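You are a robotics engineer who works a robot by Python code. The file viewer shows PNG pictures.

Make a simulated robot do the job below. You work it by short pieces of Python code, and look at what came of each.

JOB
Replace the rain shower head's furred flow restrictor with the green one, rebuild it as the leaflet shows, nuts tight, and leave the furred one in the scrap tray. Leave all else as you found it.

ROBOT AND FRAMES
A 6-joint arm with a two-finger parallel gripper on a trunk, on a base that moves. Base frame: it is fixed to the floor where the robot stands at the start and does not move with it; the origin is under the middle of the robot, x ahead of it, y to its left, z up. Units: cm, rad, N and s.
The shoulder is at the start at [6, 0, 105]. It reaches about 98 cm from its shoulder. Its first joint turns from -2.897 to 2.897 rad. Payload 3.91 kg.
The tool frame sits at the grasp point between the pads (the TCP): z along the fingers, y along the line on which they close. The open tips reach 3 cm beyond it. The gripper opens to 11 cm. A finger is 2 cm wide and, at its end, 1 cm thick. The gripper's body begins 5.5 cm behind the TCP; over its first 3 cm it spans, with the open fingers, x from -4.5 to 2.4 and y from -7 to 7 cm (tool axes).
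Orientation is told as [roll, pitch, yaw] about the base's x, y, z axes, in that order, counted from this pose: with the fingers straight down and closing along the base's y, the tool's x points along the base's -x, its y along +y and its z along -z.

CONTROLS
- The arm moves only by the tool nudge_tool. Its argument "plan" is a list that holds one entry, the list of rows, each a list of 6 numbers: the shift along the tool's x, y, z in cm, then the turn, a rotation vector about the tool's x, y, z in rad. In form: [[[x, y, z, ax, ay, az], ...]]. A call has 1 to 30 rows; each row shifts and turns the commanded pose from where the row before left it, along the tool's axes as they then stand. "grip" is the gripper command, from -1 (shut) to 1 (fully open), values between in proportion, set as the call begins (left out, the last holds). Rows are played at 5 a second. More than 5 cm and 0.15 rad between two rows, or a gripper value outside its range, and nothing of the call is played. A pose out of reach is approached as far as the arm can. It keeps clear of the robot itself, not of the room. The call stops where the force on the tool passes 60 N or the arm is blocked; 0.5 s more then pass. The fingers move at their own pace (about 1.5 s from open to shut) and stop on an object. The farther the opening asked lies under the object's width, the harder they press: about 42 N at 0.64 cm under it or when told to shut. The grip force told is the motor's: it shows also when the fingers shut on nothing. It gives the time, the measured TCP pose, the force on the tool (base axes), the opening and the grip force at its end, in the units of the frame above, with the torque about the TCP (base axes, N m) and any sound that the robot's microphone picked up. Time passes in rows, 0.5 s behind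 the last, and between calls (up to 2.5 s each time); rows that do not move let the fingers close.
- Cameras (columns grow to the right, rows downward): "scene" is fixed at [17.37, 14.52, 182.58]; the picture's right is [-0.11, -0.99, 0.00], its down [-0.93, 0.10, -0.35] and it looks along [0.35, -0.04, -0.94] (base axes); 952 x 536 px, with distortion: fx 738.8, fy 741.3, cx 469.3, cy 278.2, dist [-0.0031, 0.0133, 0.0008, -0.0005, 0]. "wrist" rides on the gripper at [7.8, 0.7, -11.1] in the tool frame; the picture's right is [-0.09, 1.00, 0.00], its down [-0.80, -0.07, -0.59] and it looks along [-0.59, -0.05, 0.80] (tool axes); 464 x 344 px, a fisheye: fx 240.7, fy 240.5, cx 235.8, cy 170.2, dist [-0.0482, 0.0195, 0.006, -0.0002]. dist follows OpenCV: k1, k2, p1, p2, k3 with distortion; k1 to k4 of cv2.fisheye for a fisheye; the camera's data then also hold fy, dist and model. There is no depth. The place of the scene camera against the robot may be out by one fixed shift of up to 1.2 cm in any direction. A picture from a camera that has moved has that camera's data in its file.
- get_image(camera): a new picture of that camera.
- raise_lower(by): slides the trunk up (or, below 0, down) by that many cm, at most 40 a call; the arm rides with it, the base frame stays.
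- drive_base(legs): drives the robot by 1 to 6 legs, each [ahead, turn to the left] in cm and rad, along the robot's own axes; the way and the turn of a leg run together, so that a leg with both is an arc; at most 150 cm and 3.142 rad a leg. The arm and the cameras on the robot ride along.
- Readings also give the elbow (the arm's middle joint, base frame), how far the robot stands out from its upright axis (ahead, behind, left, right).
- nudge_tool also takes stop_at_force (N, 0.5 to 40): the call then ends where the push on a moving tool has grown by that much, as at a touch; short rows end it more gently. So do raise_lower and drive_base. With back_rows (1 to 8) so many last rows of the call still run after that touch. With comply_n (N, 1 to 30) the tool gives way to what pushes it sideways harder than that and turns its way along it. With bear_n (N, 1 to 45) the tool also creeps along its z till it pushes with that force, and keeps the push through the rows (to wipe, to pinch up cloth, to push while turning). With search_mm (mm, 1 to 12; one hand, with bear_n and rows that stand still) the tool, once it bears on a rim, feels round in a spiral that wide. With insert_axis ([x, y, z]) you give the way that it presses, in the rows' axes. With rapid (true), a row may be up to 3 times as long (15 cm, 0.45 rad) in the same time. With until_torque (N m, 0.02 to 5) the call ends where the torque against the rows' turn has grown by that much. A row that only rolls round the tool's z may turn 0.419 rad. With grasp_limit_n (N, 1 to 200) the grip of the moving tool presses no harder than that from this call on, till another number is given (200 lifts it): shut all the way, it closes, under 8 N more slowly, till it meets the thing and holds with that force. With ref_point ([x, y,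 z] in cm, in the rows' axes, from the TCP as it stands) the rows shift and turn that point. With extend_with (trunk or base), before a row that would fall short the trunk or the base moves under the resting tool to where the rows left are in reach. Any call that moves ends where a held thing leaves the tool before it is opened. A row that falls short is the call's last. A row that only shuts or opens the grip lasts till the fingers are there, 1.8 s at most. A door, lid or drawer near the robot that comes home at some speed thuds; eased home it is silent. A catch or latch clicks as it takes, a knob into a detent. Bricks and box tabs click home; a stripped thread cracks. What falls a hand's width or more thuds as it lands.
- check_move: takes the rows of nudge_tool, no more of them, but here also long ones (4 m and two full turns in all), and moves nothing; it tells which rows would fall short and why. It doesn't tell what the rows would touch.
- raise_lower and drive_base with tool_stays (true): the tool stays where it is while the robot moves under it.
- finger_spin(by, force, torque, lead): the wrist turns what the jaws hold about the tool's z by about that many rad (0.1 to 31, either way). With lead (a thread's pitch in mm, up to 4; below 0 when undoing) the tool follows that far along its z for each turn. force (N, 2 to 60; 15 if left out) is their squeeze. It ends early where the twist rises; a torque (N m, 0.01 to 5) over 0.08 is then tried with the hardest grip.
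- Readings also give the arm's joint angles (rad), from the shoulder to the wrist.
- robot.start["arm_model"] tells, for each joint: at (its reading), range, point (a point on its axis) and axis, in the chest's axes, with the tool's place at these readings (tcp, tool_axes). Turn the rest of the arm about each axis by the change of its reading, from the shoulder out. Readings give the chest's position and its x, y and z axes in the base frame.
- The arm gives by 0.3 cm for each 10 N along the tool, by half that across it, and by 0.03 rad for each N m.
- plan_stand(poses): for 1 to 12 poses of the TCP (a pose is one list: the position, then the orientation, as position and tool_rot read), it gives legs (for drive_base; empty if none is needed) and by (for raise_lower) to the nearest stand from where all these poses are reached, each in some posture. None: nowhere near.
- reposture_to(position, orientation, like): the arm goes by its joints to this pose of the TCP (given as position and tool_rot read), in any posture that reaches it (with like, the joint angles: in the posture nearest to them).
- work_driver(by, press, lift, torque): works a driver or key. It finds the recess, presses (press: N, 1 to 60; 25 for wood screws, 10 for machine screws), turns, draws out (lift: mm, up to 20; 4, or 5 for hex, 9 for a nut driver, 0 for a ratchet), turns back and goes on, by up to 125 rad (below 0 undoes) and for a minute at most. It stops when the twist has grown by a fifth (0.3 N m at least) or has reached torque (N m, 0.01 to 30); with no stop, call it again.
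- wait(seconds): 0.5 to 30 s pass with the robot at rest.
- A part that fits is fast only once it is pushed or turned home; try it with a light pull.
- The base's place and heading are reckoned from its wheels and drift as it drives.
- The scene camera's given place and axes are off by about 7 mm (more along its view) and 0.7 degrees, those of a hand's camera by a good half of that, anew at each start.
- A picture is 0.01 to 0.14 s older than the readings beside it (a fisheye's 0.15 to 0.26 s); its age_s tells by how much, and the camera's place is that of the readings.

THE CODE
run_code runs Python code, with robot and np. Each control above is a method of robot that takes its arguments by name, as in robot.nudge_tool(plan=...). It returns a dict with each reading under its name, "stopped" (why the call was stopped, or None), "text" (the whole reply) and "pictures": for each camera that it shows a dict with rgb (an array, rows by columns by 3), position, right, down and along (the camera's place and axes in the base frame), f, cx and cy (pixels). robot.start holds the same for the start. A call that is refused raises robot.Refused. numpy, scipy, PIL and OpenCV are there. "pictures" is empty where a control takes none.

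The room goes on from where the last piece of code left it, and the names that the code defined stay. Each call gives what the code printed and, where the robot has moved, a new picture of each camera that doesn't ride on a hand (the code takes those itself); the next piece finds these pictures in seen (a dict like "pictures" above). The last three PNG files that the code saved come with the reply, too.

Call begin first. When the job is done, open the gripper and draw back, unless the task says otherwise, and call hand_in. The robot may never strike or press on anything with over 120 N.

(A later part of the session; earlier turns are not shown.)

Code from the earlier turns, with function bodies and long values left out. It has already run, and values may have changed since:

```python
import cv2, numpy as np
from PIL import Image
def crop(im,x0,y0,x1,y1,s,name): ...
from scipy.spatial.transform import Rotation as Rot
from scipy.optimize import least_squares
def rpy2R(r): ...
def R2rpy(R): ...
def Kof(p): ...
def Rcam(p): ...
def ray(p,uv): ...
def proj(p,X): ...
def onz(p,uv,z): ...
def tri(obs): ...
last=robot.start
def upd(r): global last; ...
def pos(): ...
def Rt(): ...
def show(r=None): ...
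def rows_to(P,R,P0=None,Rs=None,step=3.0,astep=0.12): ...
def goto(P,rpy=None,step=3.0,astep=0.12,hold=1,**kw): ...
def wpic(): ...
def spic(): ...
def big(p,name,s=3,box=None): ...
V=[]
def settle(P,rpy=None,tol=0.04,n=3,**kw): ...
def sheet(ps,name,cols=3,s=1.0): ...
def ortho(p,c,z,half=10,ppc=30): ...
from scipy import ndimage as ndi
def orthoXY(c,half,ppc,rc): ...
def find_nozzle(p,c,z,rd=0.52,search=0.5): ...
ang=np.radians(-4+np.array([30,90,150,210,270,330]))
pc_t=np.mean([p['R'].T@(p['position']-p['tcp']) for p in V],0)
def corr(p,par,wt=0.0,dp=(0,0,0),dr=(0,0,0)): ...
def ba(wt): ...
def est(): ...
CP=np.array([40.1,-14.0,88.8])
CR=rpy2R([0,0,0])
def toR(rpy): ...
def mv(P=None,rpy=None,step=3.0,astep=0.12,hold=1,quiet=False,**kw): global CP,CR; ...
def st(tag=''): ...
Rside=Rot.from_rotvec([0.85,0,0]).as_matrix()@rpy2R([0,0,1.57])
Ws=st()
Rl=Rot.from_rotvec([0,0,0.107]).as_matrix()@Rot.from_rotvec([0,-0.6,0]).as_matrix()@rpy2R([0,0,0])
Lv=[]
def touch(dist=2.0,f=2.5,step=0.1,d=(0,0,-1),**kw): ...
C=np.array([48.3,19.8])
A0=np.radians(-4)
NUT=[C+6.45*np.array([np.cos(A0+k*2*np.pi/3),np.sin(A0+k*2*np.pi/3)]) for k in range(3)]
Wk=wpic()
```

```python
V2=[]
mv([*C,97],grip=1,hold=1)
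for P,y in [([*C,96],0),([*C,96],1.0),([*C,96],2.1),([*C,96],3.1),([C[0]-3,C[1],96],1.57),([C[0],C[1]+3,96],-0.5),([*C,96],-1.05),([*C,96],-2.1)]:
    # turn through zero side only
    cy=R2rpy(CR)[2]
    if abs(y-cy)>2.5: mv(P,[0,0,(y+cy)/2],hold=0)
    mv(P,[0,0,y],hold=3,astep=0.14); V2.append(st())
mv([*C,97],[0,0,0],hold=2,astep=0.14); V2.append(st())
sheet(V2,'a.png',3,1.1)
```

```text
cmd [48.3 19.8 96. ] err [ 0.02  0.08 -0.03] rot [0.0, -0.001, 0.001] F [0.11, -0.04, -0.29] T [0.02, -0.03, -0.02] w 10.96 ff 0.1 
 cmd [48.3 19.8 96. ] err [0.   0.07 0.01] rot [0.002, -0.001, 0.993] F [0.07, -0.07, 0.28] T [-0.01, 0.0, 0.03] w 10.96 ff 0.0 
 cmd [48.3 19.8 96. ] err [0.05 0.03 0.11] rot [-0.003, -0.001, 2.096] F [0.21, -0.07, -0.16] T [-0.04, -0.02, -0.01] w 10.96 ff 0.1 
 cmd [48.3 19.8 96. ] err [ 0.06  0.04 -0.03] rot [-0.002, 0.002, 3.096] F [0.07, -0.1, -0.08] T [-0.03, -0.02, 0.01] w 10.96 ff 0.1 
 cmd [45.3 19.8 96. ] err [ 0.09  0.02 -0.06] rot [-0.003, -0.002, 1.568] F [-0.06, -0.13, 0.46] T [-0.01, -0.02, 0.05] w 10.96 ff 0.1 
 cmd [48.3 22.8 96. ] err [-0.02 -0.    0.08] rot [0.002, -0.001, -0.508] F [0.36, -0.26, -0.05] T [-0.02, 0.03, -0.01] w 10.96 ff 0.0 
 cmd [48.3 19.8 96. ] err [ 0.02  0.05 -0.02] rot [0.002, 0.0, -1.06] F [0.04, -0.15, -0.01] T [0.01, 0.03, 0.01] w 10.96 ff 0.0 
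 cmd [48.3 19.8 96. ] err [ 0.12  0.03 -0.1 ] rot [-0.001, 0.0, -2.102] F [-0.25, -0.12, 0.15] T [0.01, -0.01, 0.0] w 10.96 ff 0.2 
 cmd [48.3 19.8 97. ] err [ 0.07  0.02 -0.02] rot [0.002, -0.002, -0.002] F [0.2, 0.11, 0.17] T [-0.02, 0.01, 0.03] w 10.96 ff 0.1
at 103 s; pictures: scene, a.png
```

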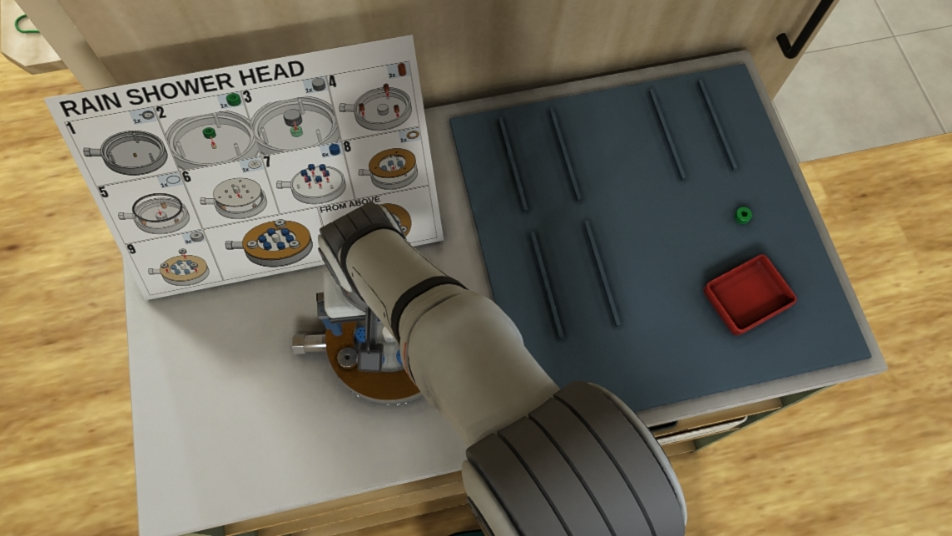

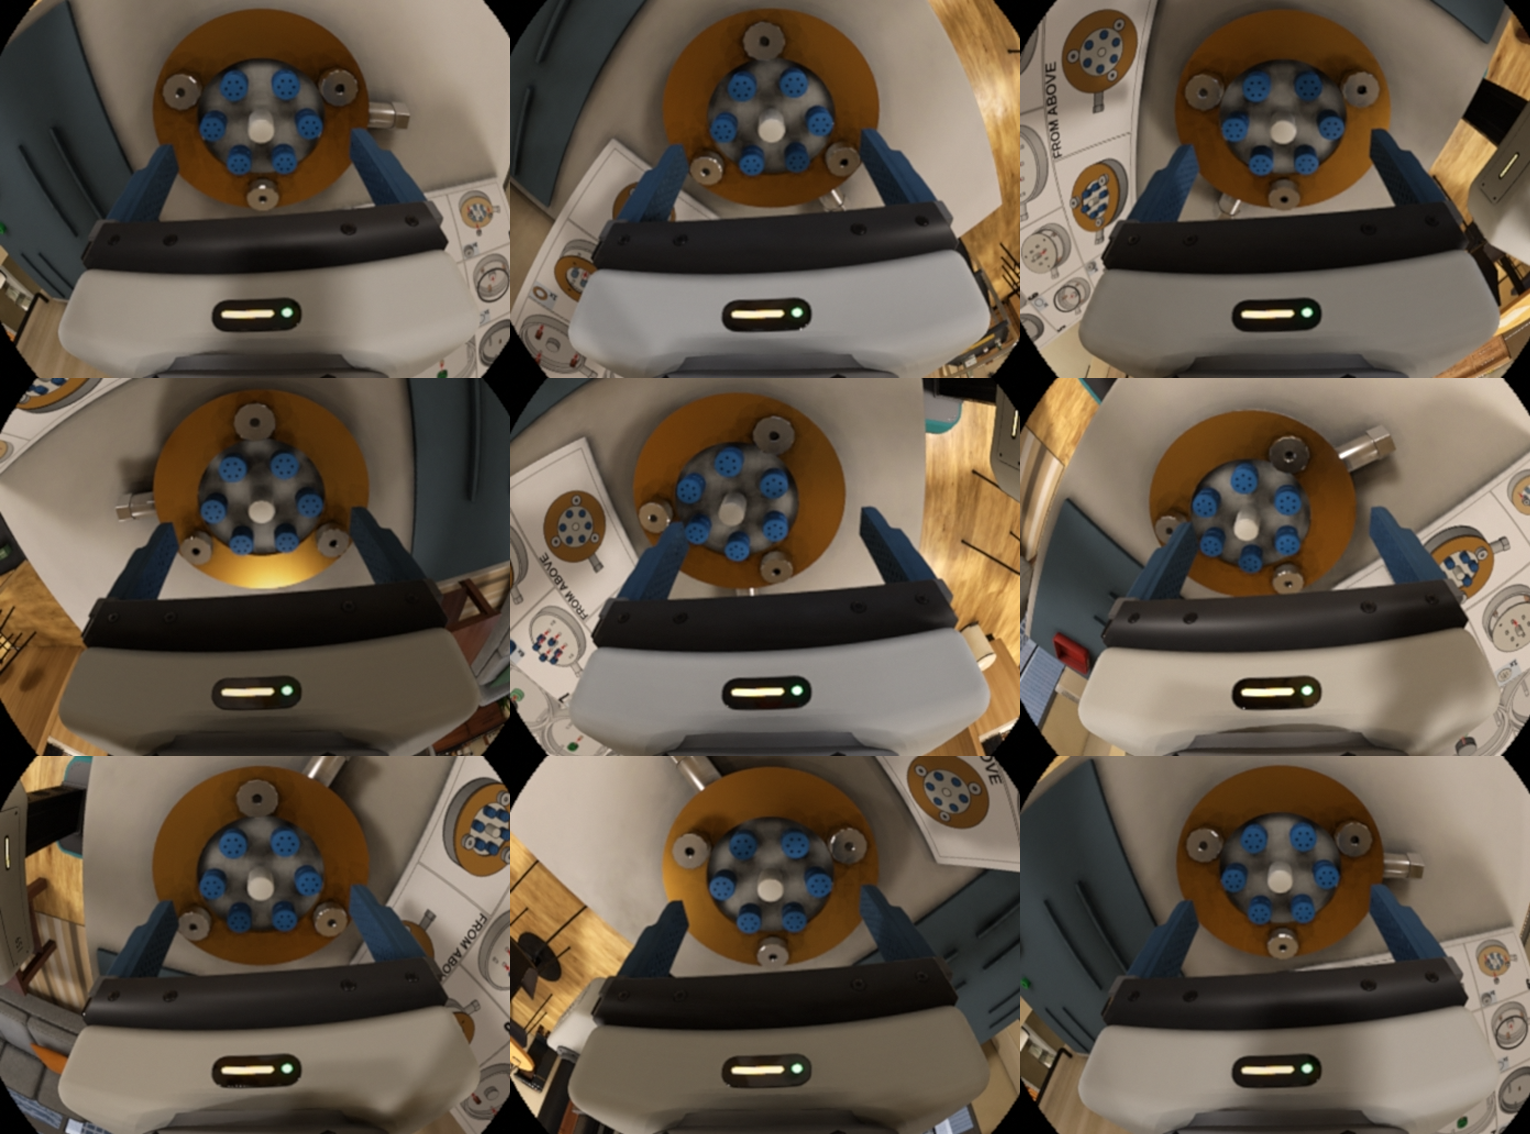

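```python
PAR=ba(0.5).x[:6]
ALL=V+V2+[Wk]
NZ=[C+3.5*np.array([np.cos(a),np.sin(a)]) for a in ang]
def ring_edges(q,c,z,r0,dr=0.6,sign=1,n=90):
    im=q['rgb'].astype(np.float32); 
    org=(im[...,0]-im[...,2])
    sat=org/(im[...,0]+10)
    out=[]
    rr=np.arange(-dr,dr,0.02)+r0
    for a in np.linspace(0,2*np.pi,n,endpoint=False):
        u=np.array([np.cos(a),np.sin(a)])
        if sign*np.dot(u,q['position'][:2]-(c+u*r0))>-0.5: continue
        uv=proj(q,np.c_[c+rr[:,None]*u,np.full(len(rr),z)])
        if uv.min()<3 or uv[:,0].max()>460 or uv[:,1].max()>190: continue
        s=ndi.map_coordinates(sat,[uv[:,1],uv[:,0]],order=1)
        B=ndi.map_coordinates(im[...,2],[uv[:,1],uv[:,0]],order=3)
        i0,i1=(s[:8].mean(),s[-8:].mean())[::sign]
        if i0<0.6 or i1>0.42 or i1<0.05: continue
        g=sign*ndi.gaussian_filter1d(B,4,order=1); i=g.argmax()
        if 8<i<len(rr)-8: out.append(uv[i])
    return np.array(out)
obs=[];edg=[]
for i,p in enumerate(ALL):
    q=corr(p,PAR,0.5)
    for j,c in enumerate(NZ):
        sc,xy,a=find_nozzle(q,c,90.12,search=0.3)
        if sc>0.13 and np.linalg.norm(xy-c)<0.28: obs.append((i,j,proj(q,[*xy,90.12])[0],sc))
    edg.append(ring_edges(q,C,88.85,8.4))
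print(len(obs),[len(e) for e in edg])
nv=len(ALL)
def fba(x):
    par=x[:6]; P=np.c_[x[6:18].reshape(6,2),np.full(6,x[18])]; cr=x[19:22]; dp=x[22:22+3*nv].reshape(nv,3); dr=x[22+3*nv:].reshape(nv,3)
    Q=[corr(p,par,0.5,dp[i],dr[i]) for i,p in enumerate(ALL)]
    r=[np.ravel([proj(Q[i],P[j])[0]-uv for i,j,uv,sc in obs])/0.2]
    for i,e in enumerate(edg):
        if len(e): r.append((np.linalg.norm(onz(Q[i],e,88.85)[:,:2]-cr[:2],axis=1)-cr[2])/0.05)
    r+=[dp.ravel()/0.05,dr.ravel()/0.001,par[:3]/0.4,par[3:]/0.008]
    return np.concatenate(r)
x0=np.r_[PAR,np.ravel(NZ),90.12,C,8.4,np.zeros(6*nv)]
s=least_squares(fba,x0,loss='soft_l1',max_nfev=15)
x=s.x; cov=np.linalg.inv(s.jac.T@s.jac); sd=np.sqrt(np.diag(cov))
print('par',x[:6].round(4),sd[:6].round(4)); print('noz z',x[18],sd[18],'ring',x[19:22],sd[19:22])
NZ=x[6:18].reshape(6,2); print(NZ.mean(0),np.linalg.norm(NZ-NZ.mean(0),axis=1),np.degrees(np.arctan2(*(NZ-NZ.mean(0)).T[::-1])))
print(x[22:22+3*nv].reshape(nv,3).round(2)); print(np.sqrt(np.mean(s.fun[:2*len(obs)]**2))*0.2)
PAR=x[:6].copy(); QALL=[corr(p,PAR,0.5,x[22+3*i:25+3*i],x[22+3*nv+3*i:25+3*nv+3*i]) for i,p in enumerate(ALL)]
C=x[19:21].copy()
```

```text
106 [63, 58, 68, 65, 62, 31, 53, 58, 72, 64, 60, 67, 61, 56, 44, 61, 65, 69, 60]
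par [-3.200e-01 -1.758e-01  6.840e-02  2.000e-04  1.200e-03 -8.000e-04] [0.0447 0.0487 0.0857 0.0013 0.0034 0.0046]
noz z 90.06568841995285 0.0179637392294746 ring [48.27011353 19.82842624  8.39574486] [0.01790368 0.01906177 0.03454177]
[48.26620669 19.824292  ] [3.46818542 3.46416109 3.46422807 3.46705796 3.46538181 3.46419073] [  26.4767305    86.50662787  146.46168173 -153.51674118  -93.52162336
  -33.51958421]
[[-0.01  0.02 -0.06]
 [-0.07  0.    0.01]
 [-0.    0.01 -0.05]
 [-0.02 -0.01  0.07]
 [-0.    0.12  0.02]
 [ 0.02  0.03  0.  ]
 [ 0.03 -0.05  0.02]
 [-0.04 -0.04  0.02]
 [ 0.08 -0.06 -0.06]
 [ 0.02 -0.03  0.03]
 [ 0.01  0.01  0.  ]
 [ 0.02 -0.01 -0.08]
 [-0.01 -0.01  0.02]
 [ 0.03 -0.11  0.02]
 [ 0.08  0.    0.01]
 [-0.02  0.01 -0.04]
 [-0.01  0.04  0.01]
 [-0.07  0.11  0.01]
 [ 0.   -0.07  0.01]]
0.09913293766407659
at 103 s; pictures: none, as the robot has not moved
```

```python
from PIL import ImageDraw
def grid(im,c,half,ppc,stepg=1.0,marks=(),circ=()):
    I=Image.fromarray(np.ascontiguousarray(im).astype(np.uint8)); d=ImageDraw.Draw(I); n=im.shape[0]
    f=lambda x,y:((c[1]+half-y)*ppc-.5,(c[0]+half-x)*ppc-.5)
    if stepg:
        for x in np.arange(np.ceil((c[0]-half)/stepg)*stepg,c[0]+half,stepg):
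            v=f(x,0)[1]; d.line([(0,v),(8,v)],fill=(255,255,0)); d.text((10,v-5),'%g'%round(x,2),fill=(255,255,0))
        for y in np.arange(np.ceil((c[1]-half)/stepg)*stepg,c[1]+half,stepg):
            u=f(0,y)[0]; d.line([(u,0),(u,8)],fill=(255,255,0)); d.text((u-8,10),'%g'%round(y,2),fill=(255,255,0))
    for m in marks:
        u,v=f(m[0],m[1]); d.line([(u-5,v),(u+5,v)],fill=(255,0,0)); d.line([(u,v-5),(u,v+5)],fill=(255,0,0))
    for x,y,r in circ:
        for a in np.arange(0,6.28,0.09 if r>2 else 0.2):
            u,v=f(x+r*np.cos(a),y+r*np.sin(a)); d.ellipse([u-.7,v-.7,u+.7,v+.7],fill=(0,255,0))
    return np.array(I)
A0=np.radians(-3.5)
NUT=[C+6.4*np.array([np.cos(A0+k*2*np.pi/3),np.sin(A0+k*2*np.pi/3)]) for k in range(3)]
def med(Q,c,z,half,ppc): return np.median([ortho(q,c,z,half,ppc) for q in Q],0)
ims=[grid(med(QALL[9:18],n,90.3,2,110),n,2,110,0.5,[n],[(*n,1.3),(*n,0.3)]) for n in NUT]
ims+=[grid(med(QALL[9:18],n,z,2,110),n,2,110,0.5,[n],[(*n,0.9)]) for n,z in ((C,90.8),(NZ[0],90.07),(NZ[3],90.07))]
sheet(ims,'a.png',3)
Image.fromarray(grid(med(QALL[9:18],C,88.85,9,60),C,9,60,1,[C],[(*C,8.4),(*C,4.7)])).save('b.png')
```

```text
at 103 s; pictures: a.png, b.png
```

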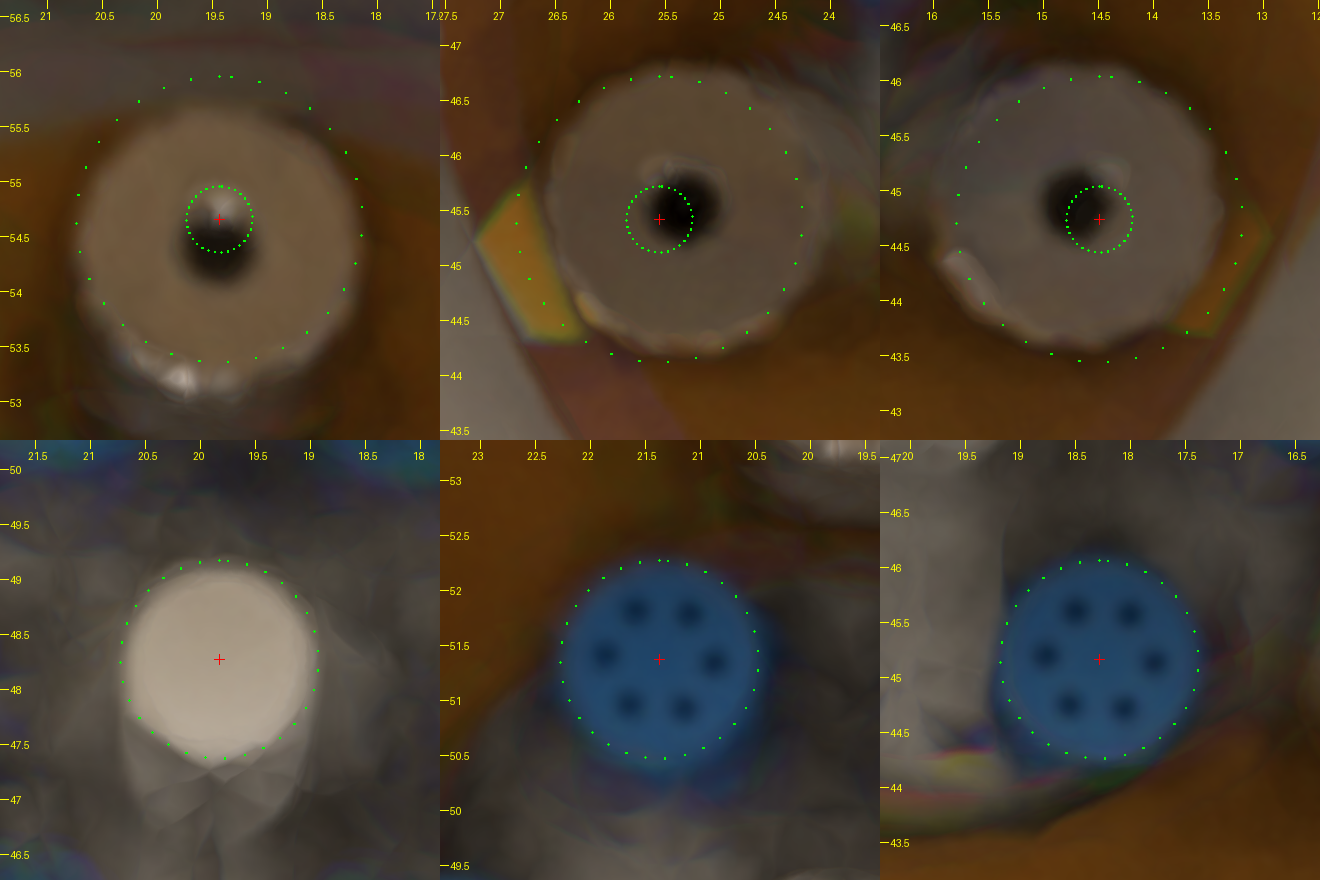

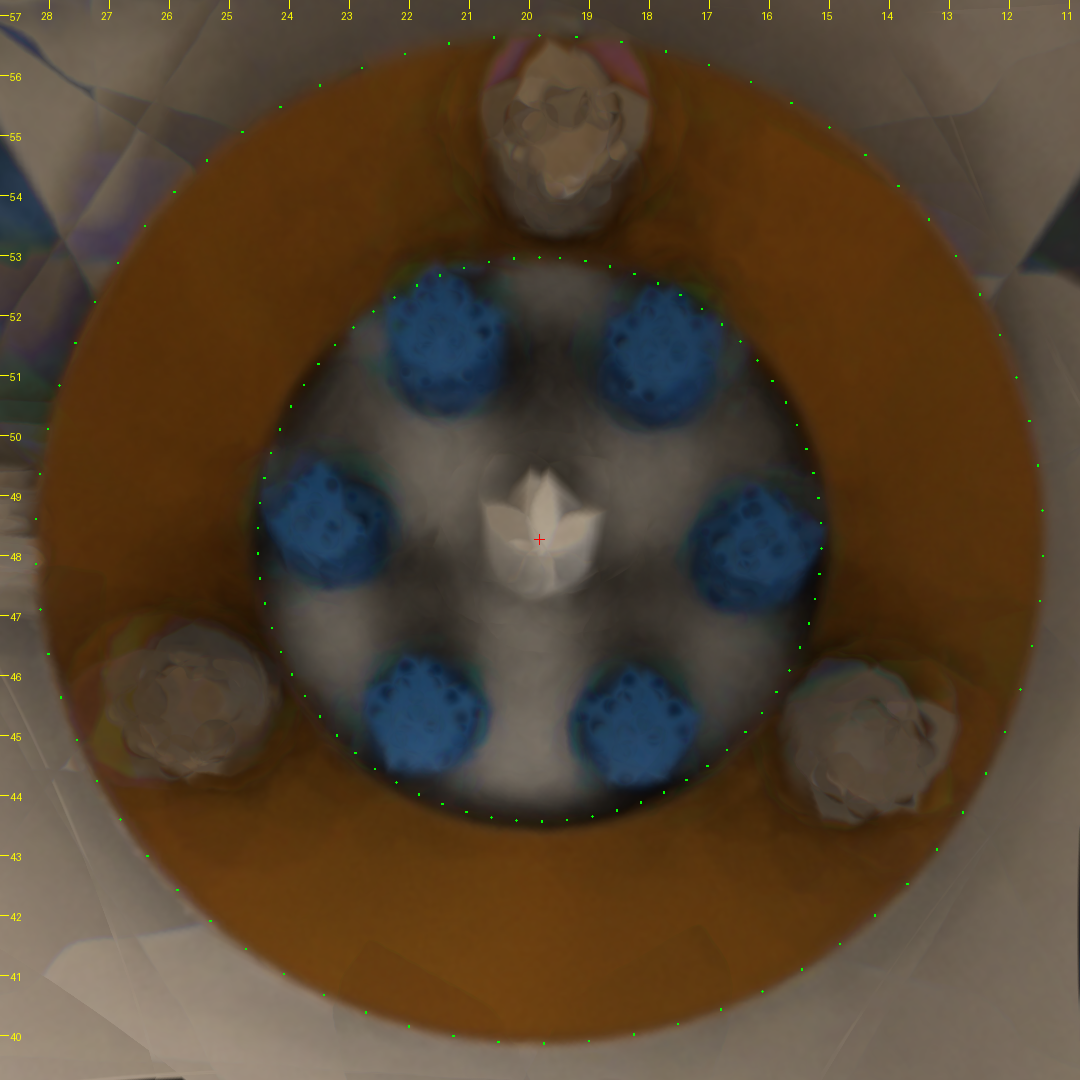

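```python
CP=CP+np.array([0.05,0.04,0])
NUT=[C+6.2*np.array([np.cos(A0+k*2*np.pi/3),np.sin(A0+k*2*np.pi/3)]) for k in range(3)]; print(NUT)
def G(wd): return float(np.clip(wd/5.5-1,-1,1))
def cw(p,usecmd=False):
    q=corr(p,PAR,0.5)
    return q
def oview(p,c,z,half=3,ppc=80,marks=(),circ=(),stepg=1.0): 
    q=cw(p) if 'tcp' in p else p
    return grid(ortho(q,c,z,half,ppc),c,half,ppc,stepg,marks,circ)
yt2=A0-2*np.pi/3+np.pi
mv([*NUT[2],96],[0,0,yt2],grip=G(3.6),hold=3); p1=st()
mv([*NUT[2],93.8],hold=2); p2=st()
mv([*NUT[2],92.2],step=0.25,hold=2,stop_at_force=4); p3=st()
sheet([oview(p,NUT[2],90.3,marks=[NUT[2]],circ=[(*NUT[2],1.3)]) for p in (p1,p2,p3)],'a.png',3)
big(p3,'b.png')
```

```text
[array([54.45854928, 19.4499253 ]), array([45.50368708, 25.37701928]), array([44.84810422, 14.65833415])]
 cmd [44.85 14.66 96.  ] err [0.03 0.01 0.07] rot [0.002, -0.002, 0.983] F [-0.24, 0.13, 0.24] T [0.02, -0.03, 0.0] w 3.6 ff 0.1 
 cmd [44.85 14.66 93.8 ] err [0.04 0.11 0.08] rot [0.002, -0.002, 0.981] F [0.37, -0.08, -0.17] T [-0.02, -0.02, -0.01] w 3.6 ff 0.1 
 cmd [44.85 14.66 92.2 ] err [0.02 0.   0.01] rot [0.002, -0.002, 0.981] F [-0.38, -0.36, 0.34] T [-0.01, 0.0, -0.01] w 3.6 ff 0.0
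at 108 s; pictures: scene, a.png, b.png
```

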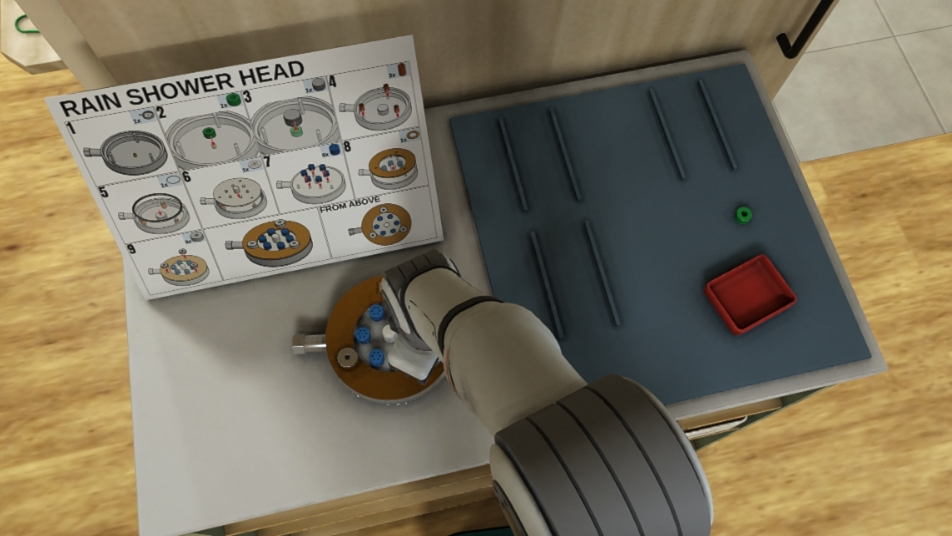

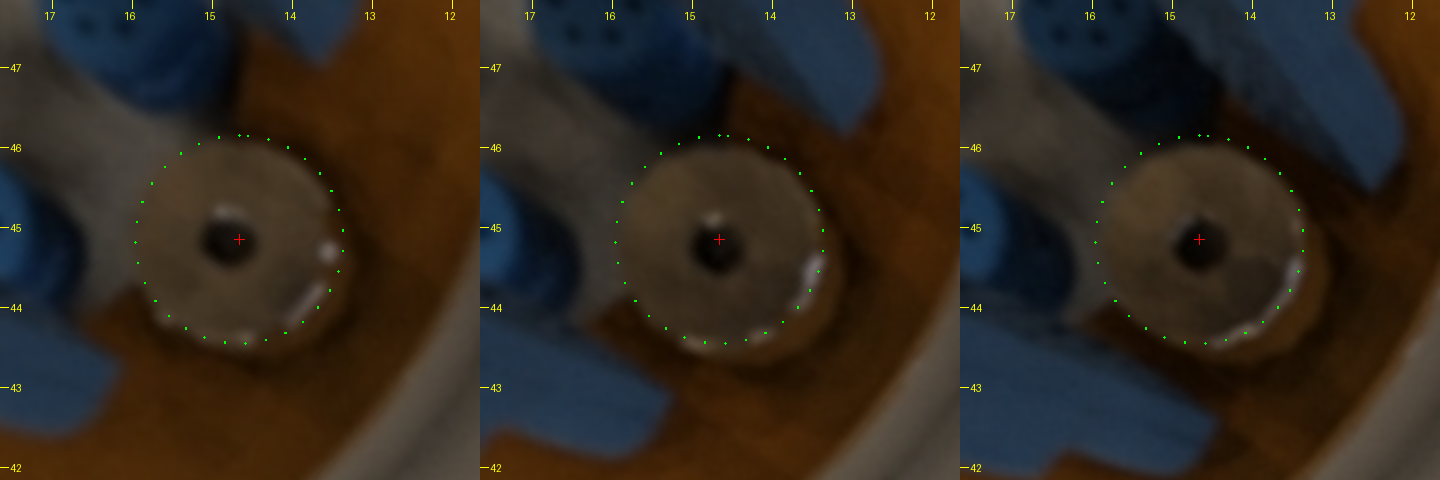

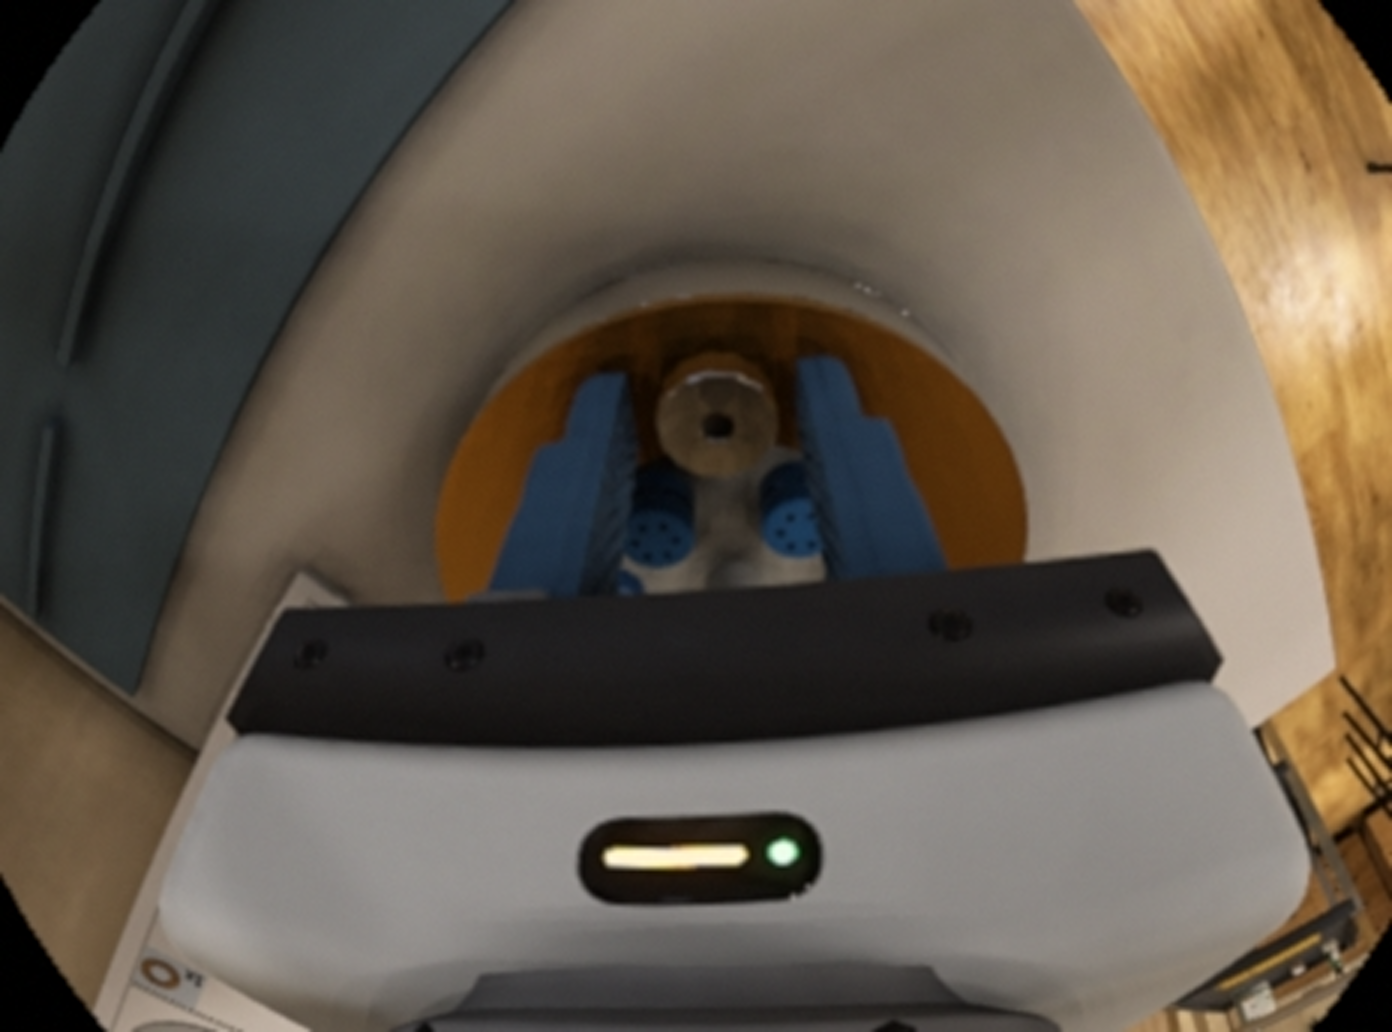

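```python
def hold(n=3,**kw):
    return upd(robot.nudge_tool(plan=[[[0.]*6]*n],**kw))
def rd(tag=''):
    r=last; print(tag,'p',r['position'],'rot',r['tool_rot'],'F',r.get('mean force',r['wrist_force']),'T',r['torque'],'w',r['width'],'ff',r['finger_force'],[l for l in r['text'].split('\n') if 'sound' in l or 'heard' in l or 'click' in l or 'thud' in l or 'crack' in l], r['stopped'] or '')
hold(8,grip=-1,grasp_limit_n=30); rd('grip')
y=yt2
for i in range(10):
    y+=0.008
    mv(None,[0,0,y],hold=2); rd('%.3f'%y)
p=wpic(); big(p,'a.png')
```

```text
grip p [44.8, 14.77, 92.15] rot [0.0, -0.002, 0.983] F [-1.95, 0.29, 0.64] T [0.07, 0.15, 0.04] w 2.42 ff 24.6 [] 
0.994 p [44.8, 14.77, 92.15] rot [0.0, -0.002, 0.983] F [-0.66, -0.07, 0.89] T [-0.03, -0.01, 0.02] w 2.42 ff 25.0 [] 
1.002 p [44.8, 14.79, 92.15] rot [-0.002, -0.004, 0.999] F [0.09, -0.07, 0.99] T [-0.01, 0.0, -0.01] w 2.42 ff 24.2 [] 
1.010 p [44.81, 14.79, 92.15] rot [-0.001, -0.003, 1.006] F [-0.04, 0.24, 0.17] T [0.03, 0.0, -0.01] w 2.4 ff 24.2 [] 
1.018 p [44.8, 14.78, 92.15] rot [0.001, -0.004, 1.018] F [-0.48, 2.06, 0.63] T [0.03, -0.01, 0.04] w 2.39 ff 24.1 [] 
1.026 p [44.8, 14.78, 92.15] rot [0.001, -0.006, 1.018] F [0.09, 2.75, 0.64] T [0.01, -0.02, 0.04] w 2.39 ff 24.4 [] 
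1.034 p [44.8, 14.78, 92.15] rot [0.0, -0.004, 1.028] F [-0.2, 0.07, 0.49] T [-0.01, -0.01, 0.07] w 2.37 ff 23.0 [] 
1.042 p [44.8, 14.78, 92.15] rot [-0.001, -0.004, 1.039] F [0.21, 0.01, 0.72] T [0.01, 0.0, 0.09] w 2.37 ff 23.2 [] 
1.050 p [44.8, 14.79, 92.15] rot [0.0, -0.005, 1.048] F [-0.16, -0.11, 0.71] T [0.0, 0.03, 0.05] w 2.36 ff 23.3 [] 
1.058 p [44.8, 14.79, 92.15] rot [0.0, -0.005, 1.048] F [0.13, 0.11, 0.8] T [-0.01, 0.0, 0.05] w 2.35 ff 22.3 [] 
1.066 p [44.8, 14.79, 92.15] rot [0.0, -0.005, 1.056] F [-0.46, -0.13, 0.62] T [-0.01, 0.0, 0.04] w 2.35 ff 22.5 []
at 117 s; pictures: scene, a.png
```

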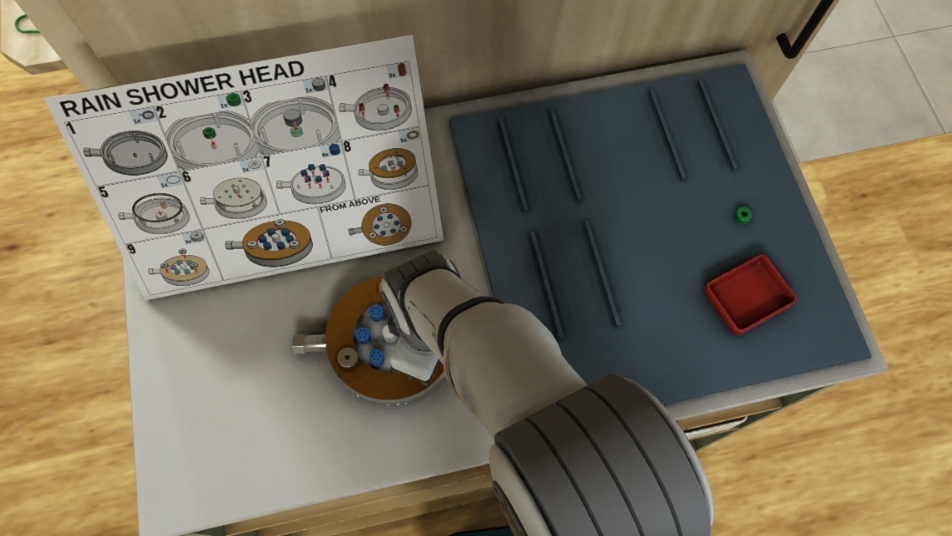

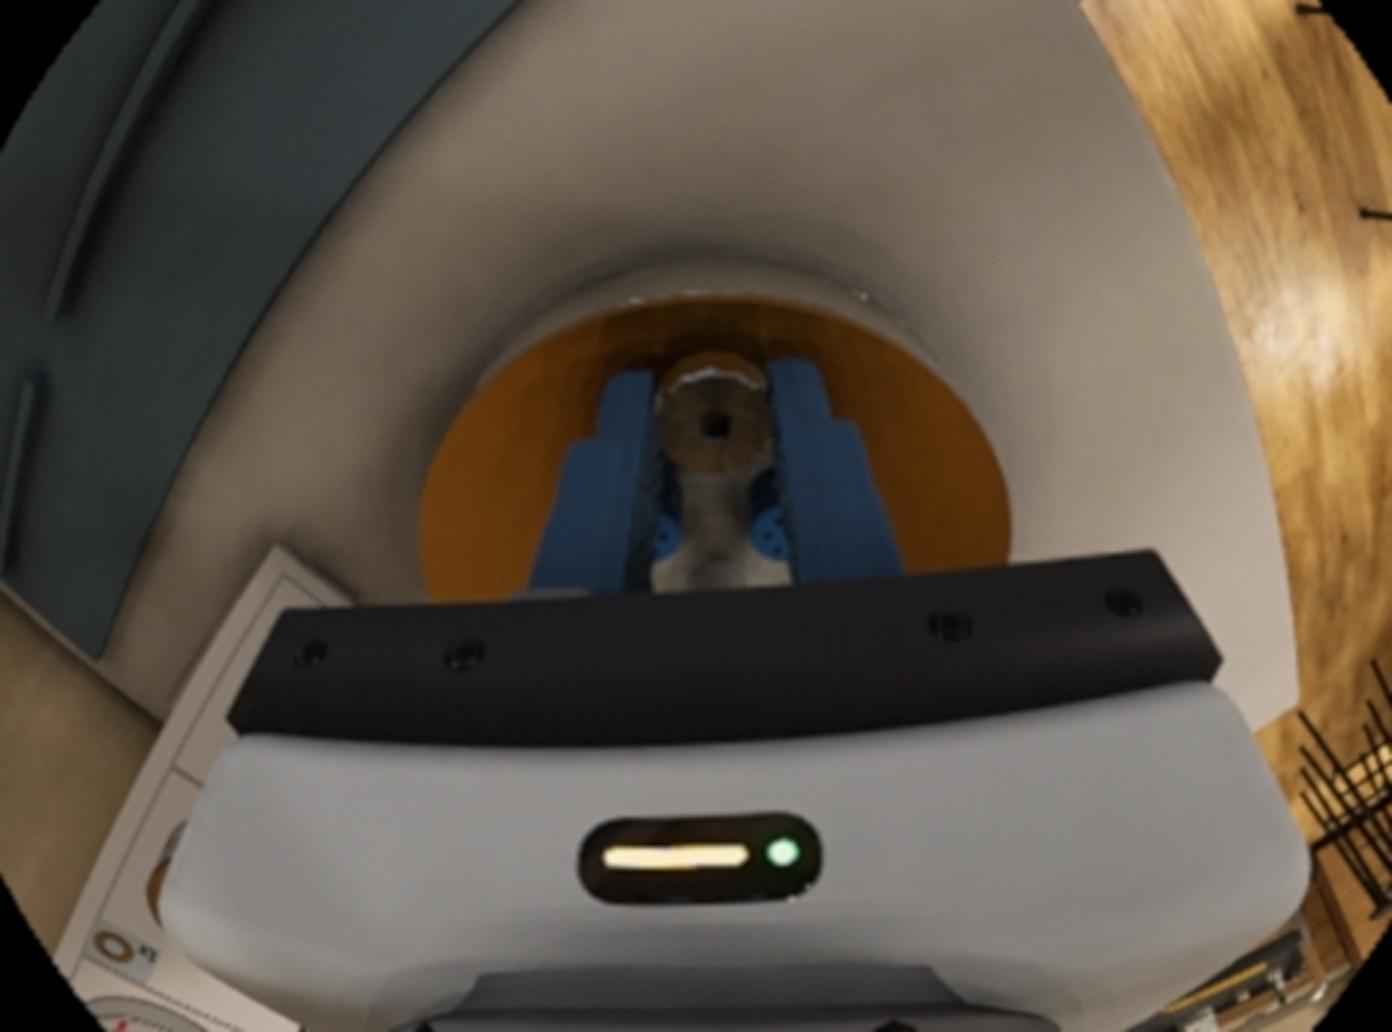

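```python
for i in range(22):
    y+=0.02
    mv(None,[0,0,y],hold=2); rd('%.3f'%y)
    if abs(last['torque'][2])>0.6: break
p=wpic(); sheet([oview(p,C,88.85,10,40,circ=[(*C,8.4)]+[(*n,0.9) for n in NZ])],'a.png',1)
```

```text
1.086 p [44.8, 14.77, 92.3] rot [0.0, -0.004, 1.077] F [-0.53, 0.59, 0.56] T [0.04, -0.01, -0.08] w 2.35 ff 22.2 [] 
1.106 p [44.8, 14.77, 92.3] rot [0.0, -0.005, 1.098] F [-0.43, 1.79, 2.66] T [0.04, 0.0, -0.05] w 2.34 ff 22.7 [] 
1.126 p [44.79, 14.77, 92.3] rot [0.001, -0.005, 1.117] F [-0.15, 2.79, 0.71] T [0.03, -0.02, -0.06] w 2.34 ff 22.3 [] 
1.146 p [44.79, 14.76, 92.3] rot [-0.002, -0.005, 1.142] F [-0.39, 2.6, 2.75] T [0.03, 0.0, -0.07] w 2.34 ff 21.4 [] 
1.166 p [44.79, 14.76, 92.3] rot [-0.002, -0.006, 1.158] F [-0.07, 3.03, 0.82] T [0.04, -0.04, -0.05] w 2.34 ff 22.1 [] 
1.186 p [44.78, 14.76, 92.3] rot [-0.002, -0.008, 1.18] F [-0.77, 2.86, 1.0] T [-0.02, 0.0, -0.08] w 2.34 ff 22.5 [] 
1.206 p [44.78, 14.77, 92.3] rot [-0.003, -0.007, 1.199] F [-0.19, 3.88, 0.95] T [0.01, 0.05, -0.05] w 2.34 ff 22.1 [] 
1.226 p [44.78, 14.77, 92.3] rot [-0.003, -0.007, 1.216] F [0.04, 3.44, 1.12] T [0.01, -0.02, -0.07] w 2.34 ff 22.1 [] 
1.246 p [44.77, 14.76, 92.3] rot [-0.005, -0.009, 1.24] F [-0.26, 3.11, 0.84] T [0.05, -0.06, -0.06] w 2.34 ff 22.0 [] 
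1.266 p [44.78, 14.77, 92.3] rot [0.0, -0.004, 1.258] F [-0.22, 2.27, 0.59] T [0.19, 0.03, -0.06] w 2.34 ff 22.1 [] 
1.286 p [44.78, 14.76, 92.3] rot [-0.001, -0.007, 1.281] F [-0.39, 3.89, 0.85] T [0.03, 0.02, -0.06] w 2.34 ff 21.7 [] 
1.306 p [44.78, 14.76, 92.3] rot [0.0, -0.006, 1.3] F [-0.32, 0.58, 0.62] T [0.02, 0.0, -0.07] w 2.34 ff 21.8 [] 
1.326 p [44.78, 14.76, 92.3] rot [-0.001, -0.005, 1.322] F [-0.45, 0.08, 0.16] T [0.0, 0.0, -0.06] w 2.34 ff 22.0 [] 
1.346 p [44.78, 14.76, 92.3] rot [-0.003, -0.006, 1.34] F [-0.31, -0.51, 0.43] T [-0.01, 0.05, -0.07] w 2.34 ff 22.3 [] 
1.366 p [44.78, 14.76, 92.3] rot [-0.002, -0.005, 1.362] F [-0.47, -0.19, 0.58] T [-0.01, 0.02, -0.05] w 2.34 ff 21.7 [] 
1.386 p [44.78, 14.76, 92.3] rot [-0.002, -0.006, 1.38] F [-0.29, -0.12, 1.1] T [-0.04, 0.02, -0.07] w 2.34 ff 21.8 [] 
1.406 p [44.78, 14.76, 92.31] rot [-0.001, -0.007, 1.403] F [-2.66, 0.73, 1.25] T [-0.02, -0.02, -0.06] w 2.34 ff 21.7 [] 
1.426 p [44.78, 14.76, 92.31] rot [-0.003, -0.004, 1.42] F [-2.82, 0.49, 0.76] T [0.02, -0.02, -0.03] w 2.34 ff 21.4 [] 
1.446 p [44.78, 14.76, 92.31] rot [-0.002, -0.006, 1.443] F [-2.89, 3.99, 0.15] T [-0.01, -0.09, -0.06] w 2.34 ff 22.1 [] 
1.466 p [44.77, 14.76, 92.31] rot [-0.002, -0.007, 1.459] F [-2.99, 3.55, 0.9] T [0.03, -0.02, -0.01] w 2.34 ff 22.5 [] 
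1.486 p [44.77, 14.76, 92.31] rot [-0.003, -0.007, 1.478] F [-0.46, 3.11, 0.58] T [-0.01, -0.01, -0.09] w 2.34 ff 22.5 [] 
1.506 p [44.77, 14.76, 92.31] rot [-0.003, -0.007, 1.499] F [-0.42, 3.64, 0.52] T [0.03, -0.02, -0.04] w 2.34 ff 21.8 []
at 133 s; pictures: scene, a.png
```

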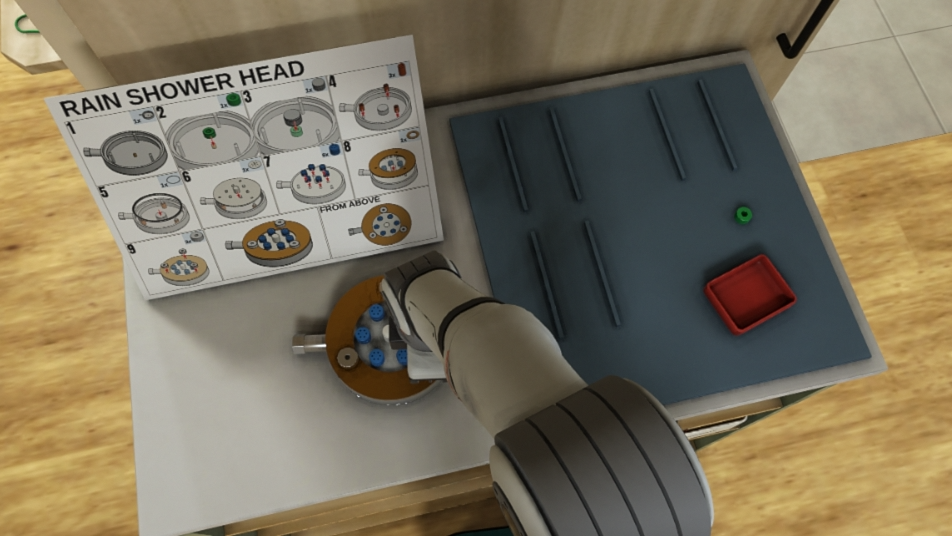

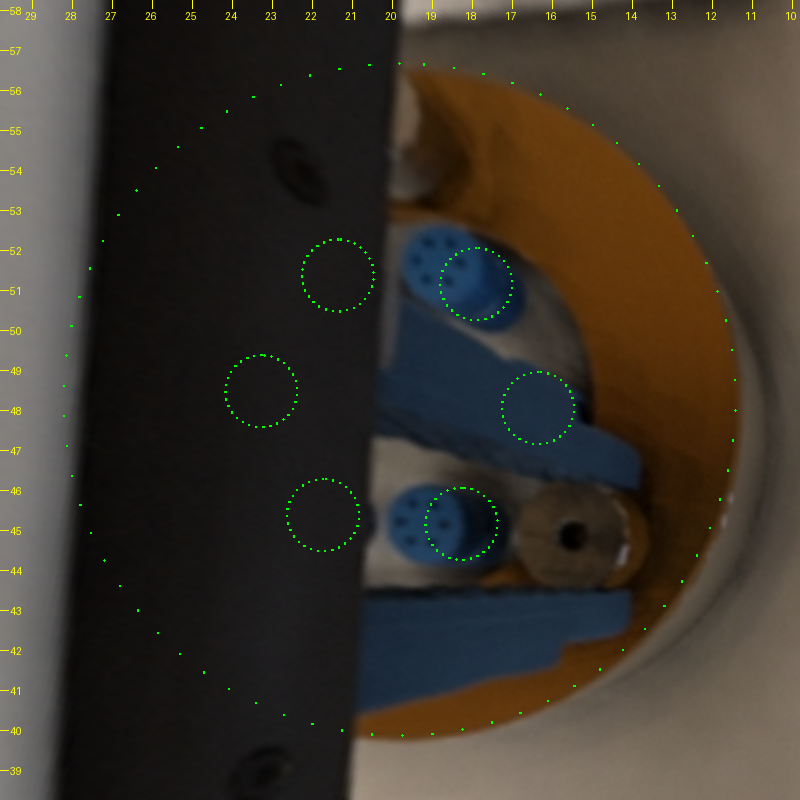

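```python
while y<3.3:
    y+=0.15
    mv(None,[0,0,y],hold=3); rd('%.3f'%y)
    if abs(last['torque'][2])>0.4 or np.linalg.norm(last['wrist_force'])>15: break
p=st(); big(p,'a.png'); print(last['text'])
```

```text
1.656 p [44.76, 14.76, 92.31] rot [-0.004, -0.006, 1.653] F [-0.45, 3.29, 0.54] T [0.01, 0.04, -0.02] w 2.34 ff 22.3 [] 
1.806 p [44.75, 14.76, 92.31] rot [-0.006, -0.007, 1.798] F [-0.66, 3.01, 3.21] T [-0.01, -0.06, -0.04] w 2.34 ff 22.1 [] 
1.956 p [44.75, 14.77, 92.31] rot [-0.005, -0.001, 1.953] F [-0.27, -0.14, 0.88] T [0.02, -0.03, 0.03] w 2.34 ff 22.4 [] 
2.106 p [44.76, 14.64, 92.2] rot [-0.004, -0.002, 2.105] F [-0.5, -0.34, 0.72] T [0.0, -0.01, 0.01] w 2.34 ff 22.2 [] 
2.256 p [44.76, 14.64, 92.2] rot [-0.004, -0.001, 2.254] F [-2.45, -0.06, 0.71] T [-0.01, -0.08, -0.03] w 2.34 ff 22.0 [] 
2.406 p [44.75, 14.63, 92.2] rot [-0.005, -0.002, 2.402] F [-2.79, 0.52, 0.68] T [0.02, -0.03, -0.01] w 2.34 ff 21.9 [] 
2.556 p [44.75, 14.62, 92.21] rot [-0.004, -0.003, 2.555] F [-2.93, 2.83, 0.85] T [-0.02, -0.01, 0.01] w 2.34 ff 21.8 [] 
2.706 p [44.75, 14.61, 92.21] rot [-0.003, -0.002, 2.704] F [-3.15, -0.36, 0.48] T [-0.03, -0.02, -0.03] w 2.34 ff 22.4 [] 
2.856 p [44.75, 14.61, 92.21] rot [-0.004, -0.001, 2.852] F [-2.6, 0.43, 0.75] T [-0.01, -0.04, -0.06] w 2.34 ff 21.9 [] 
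3.006 p [44.74, 14.6, 92.21] rot [-0.003, -0.001, 3.002] F [-3.36, 0.3, 2.99] T [0.02, 0.02, -0.01] w 2.34 ff 22.1 [] 
3.156 p [44.74, 14.59, 92.22] rot [-0.003, 0.001, -3.126] F [-3.25, 0.18, 1.91] T [0.02, -0.03, 0.0] w 2.34 ff 22.5 [] 
3.306 p [44.77, 14.67, 92.33] rot [-0.004, 0.001, -2.984] F [-3.68, 0.1, 0.43] T [0.06, -0.03, -0.01] w 2.34 ff 22.4 [] 
 cmd [44.85 14.66 92.2 ] err [-0.07  0.01  0.13] rot [-0.004, 0.001, -2.984] F [-3.68, 0.1, 0.43] T [0.06, -0.03, -0.01] w 2.34 ff 22.4 
clock: 145.8
position: [44.77, 14.67, 92.33]
tool_rot: [-0.004, 0.001, -2.984]
wrist_force: [-3.9, 0.9, 1.6]
mean force: [-3.68, 0.1, 0.43]
torque: [0.06, -0.03, -0.01]
width: 2.34
finger_force: 22.4
joint angles: [-0.36, 0.354, 0.0, 2.189, 0.007, 0.599, -2.946]
elbow: [22.33, 6.37, 141.04]
joints allow a turn about the tool's z of: [5.934, 0.0]
trunk travel left (down, up): [-47.5, 13.5]
robot x, y, heading: [0.15, 0.17, -0.002]
stands out: [54.9, 26.0, 26.3, 26.3]
chest position: [-0.03, 0.05, 104.95]
chest axes: [[1.0, 0.0, 0.0003], [0.0, 1.0, 0.0], [-0.0003, 0.0, 1.0]]
at 146 s; pictures: scene, a.png
```

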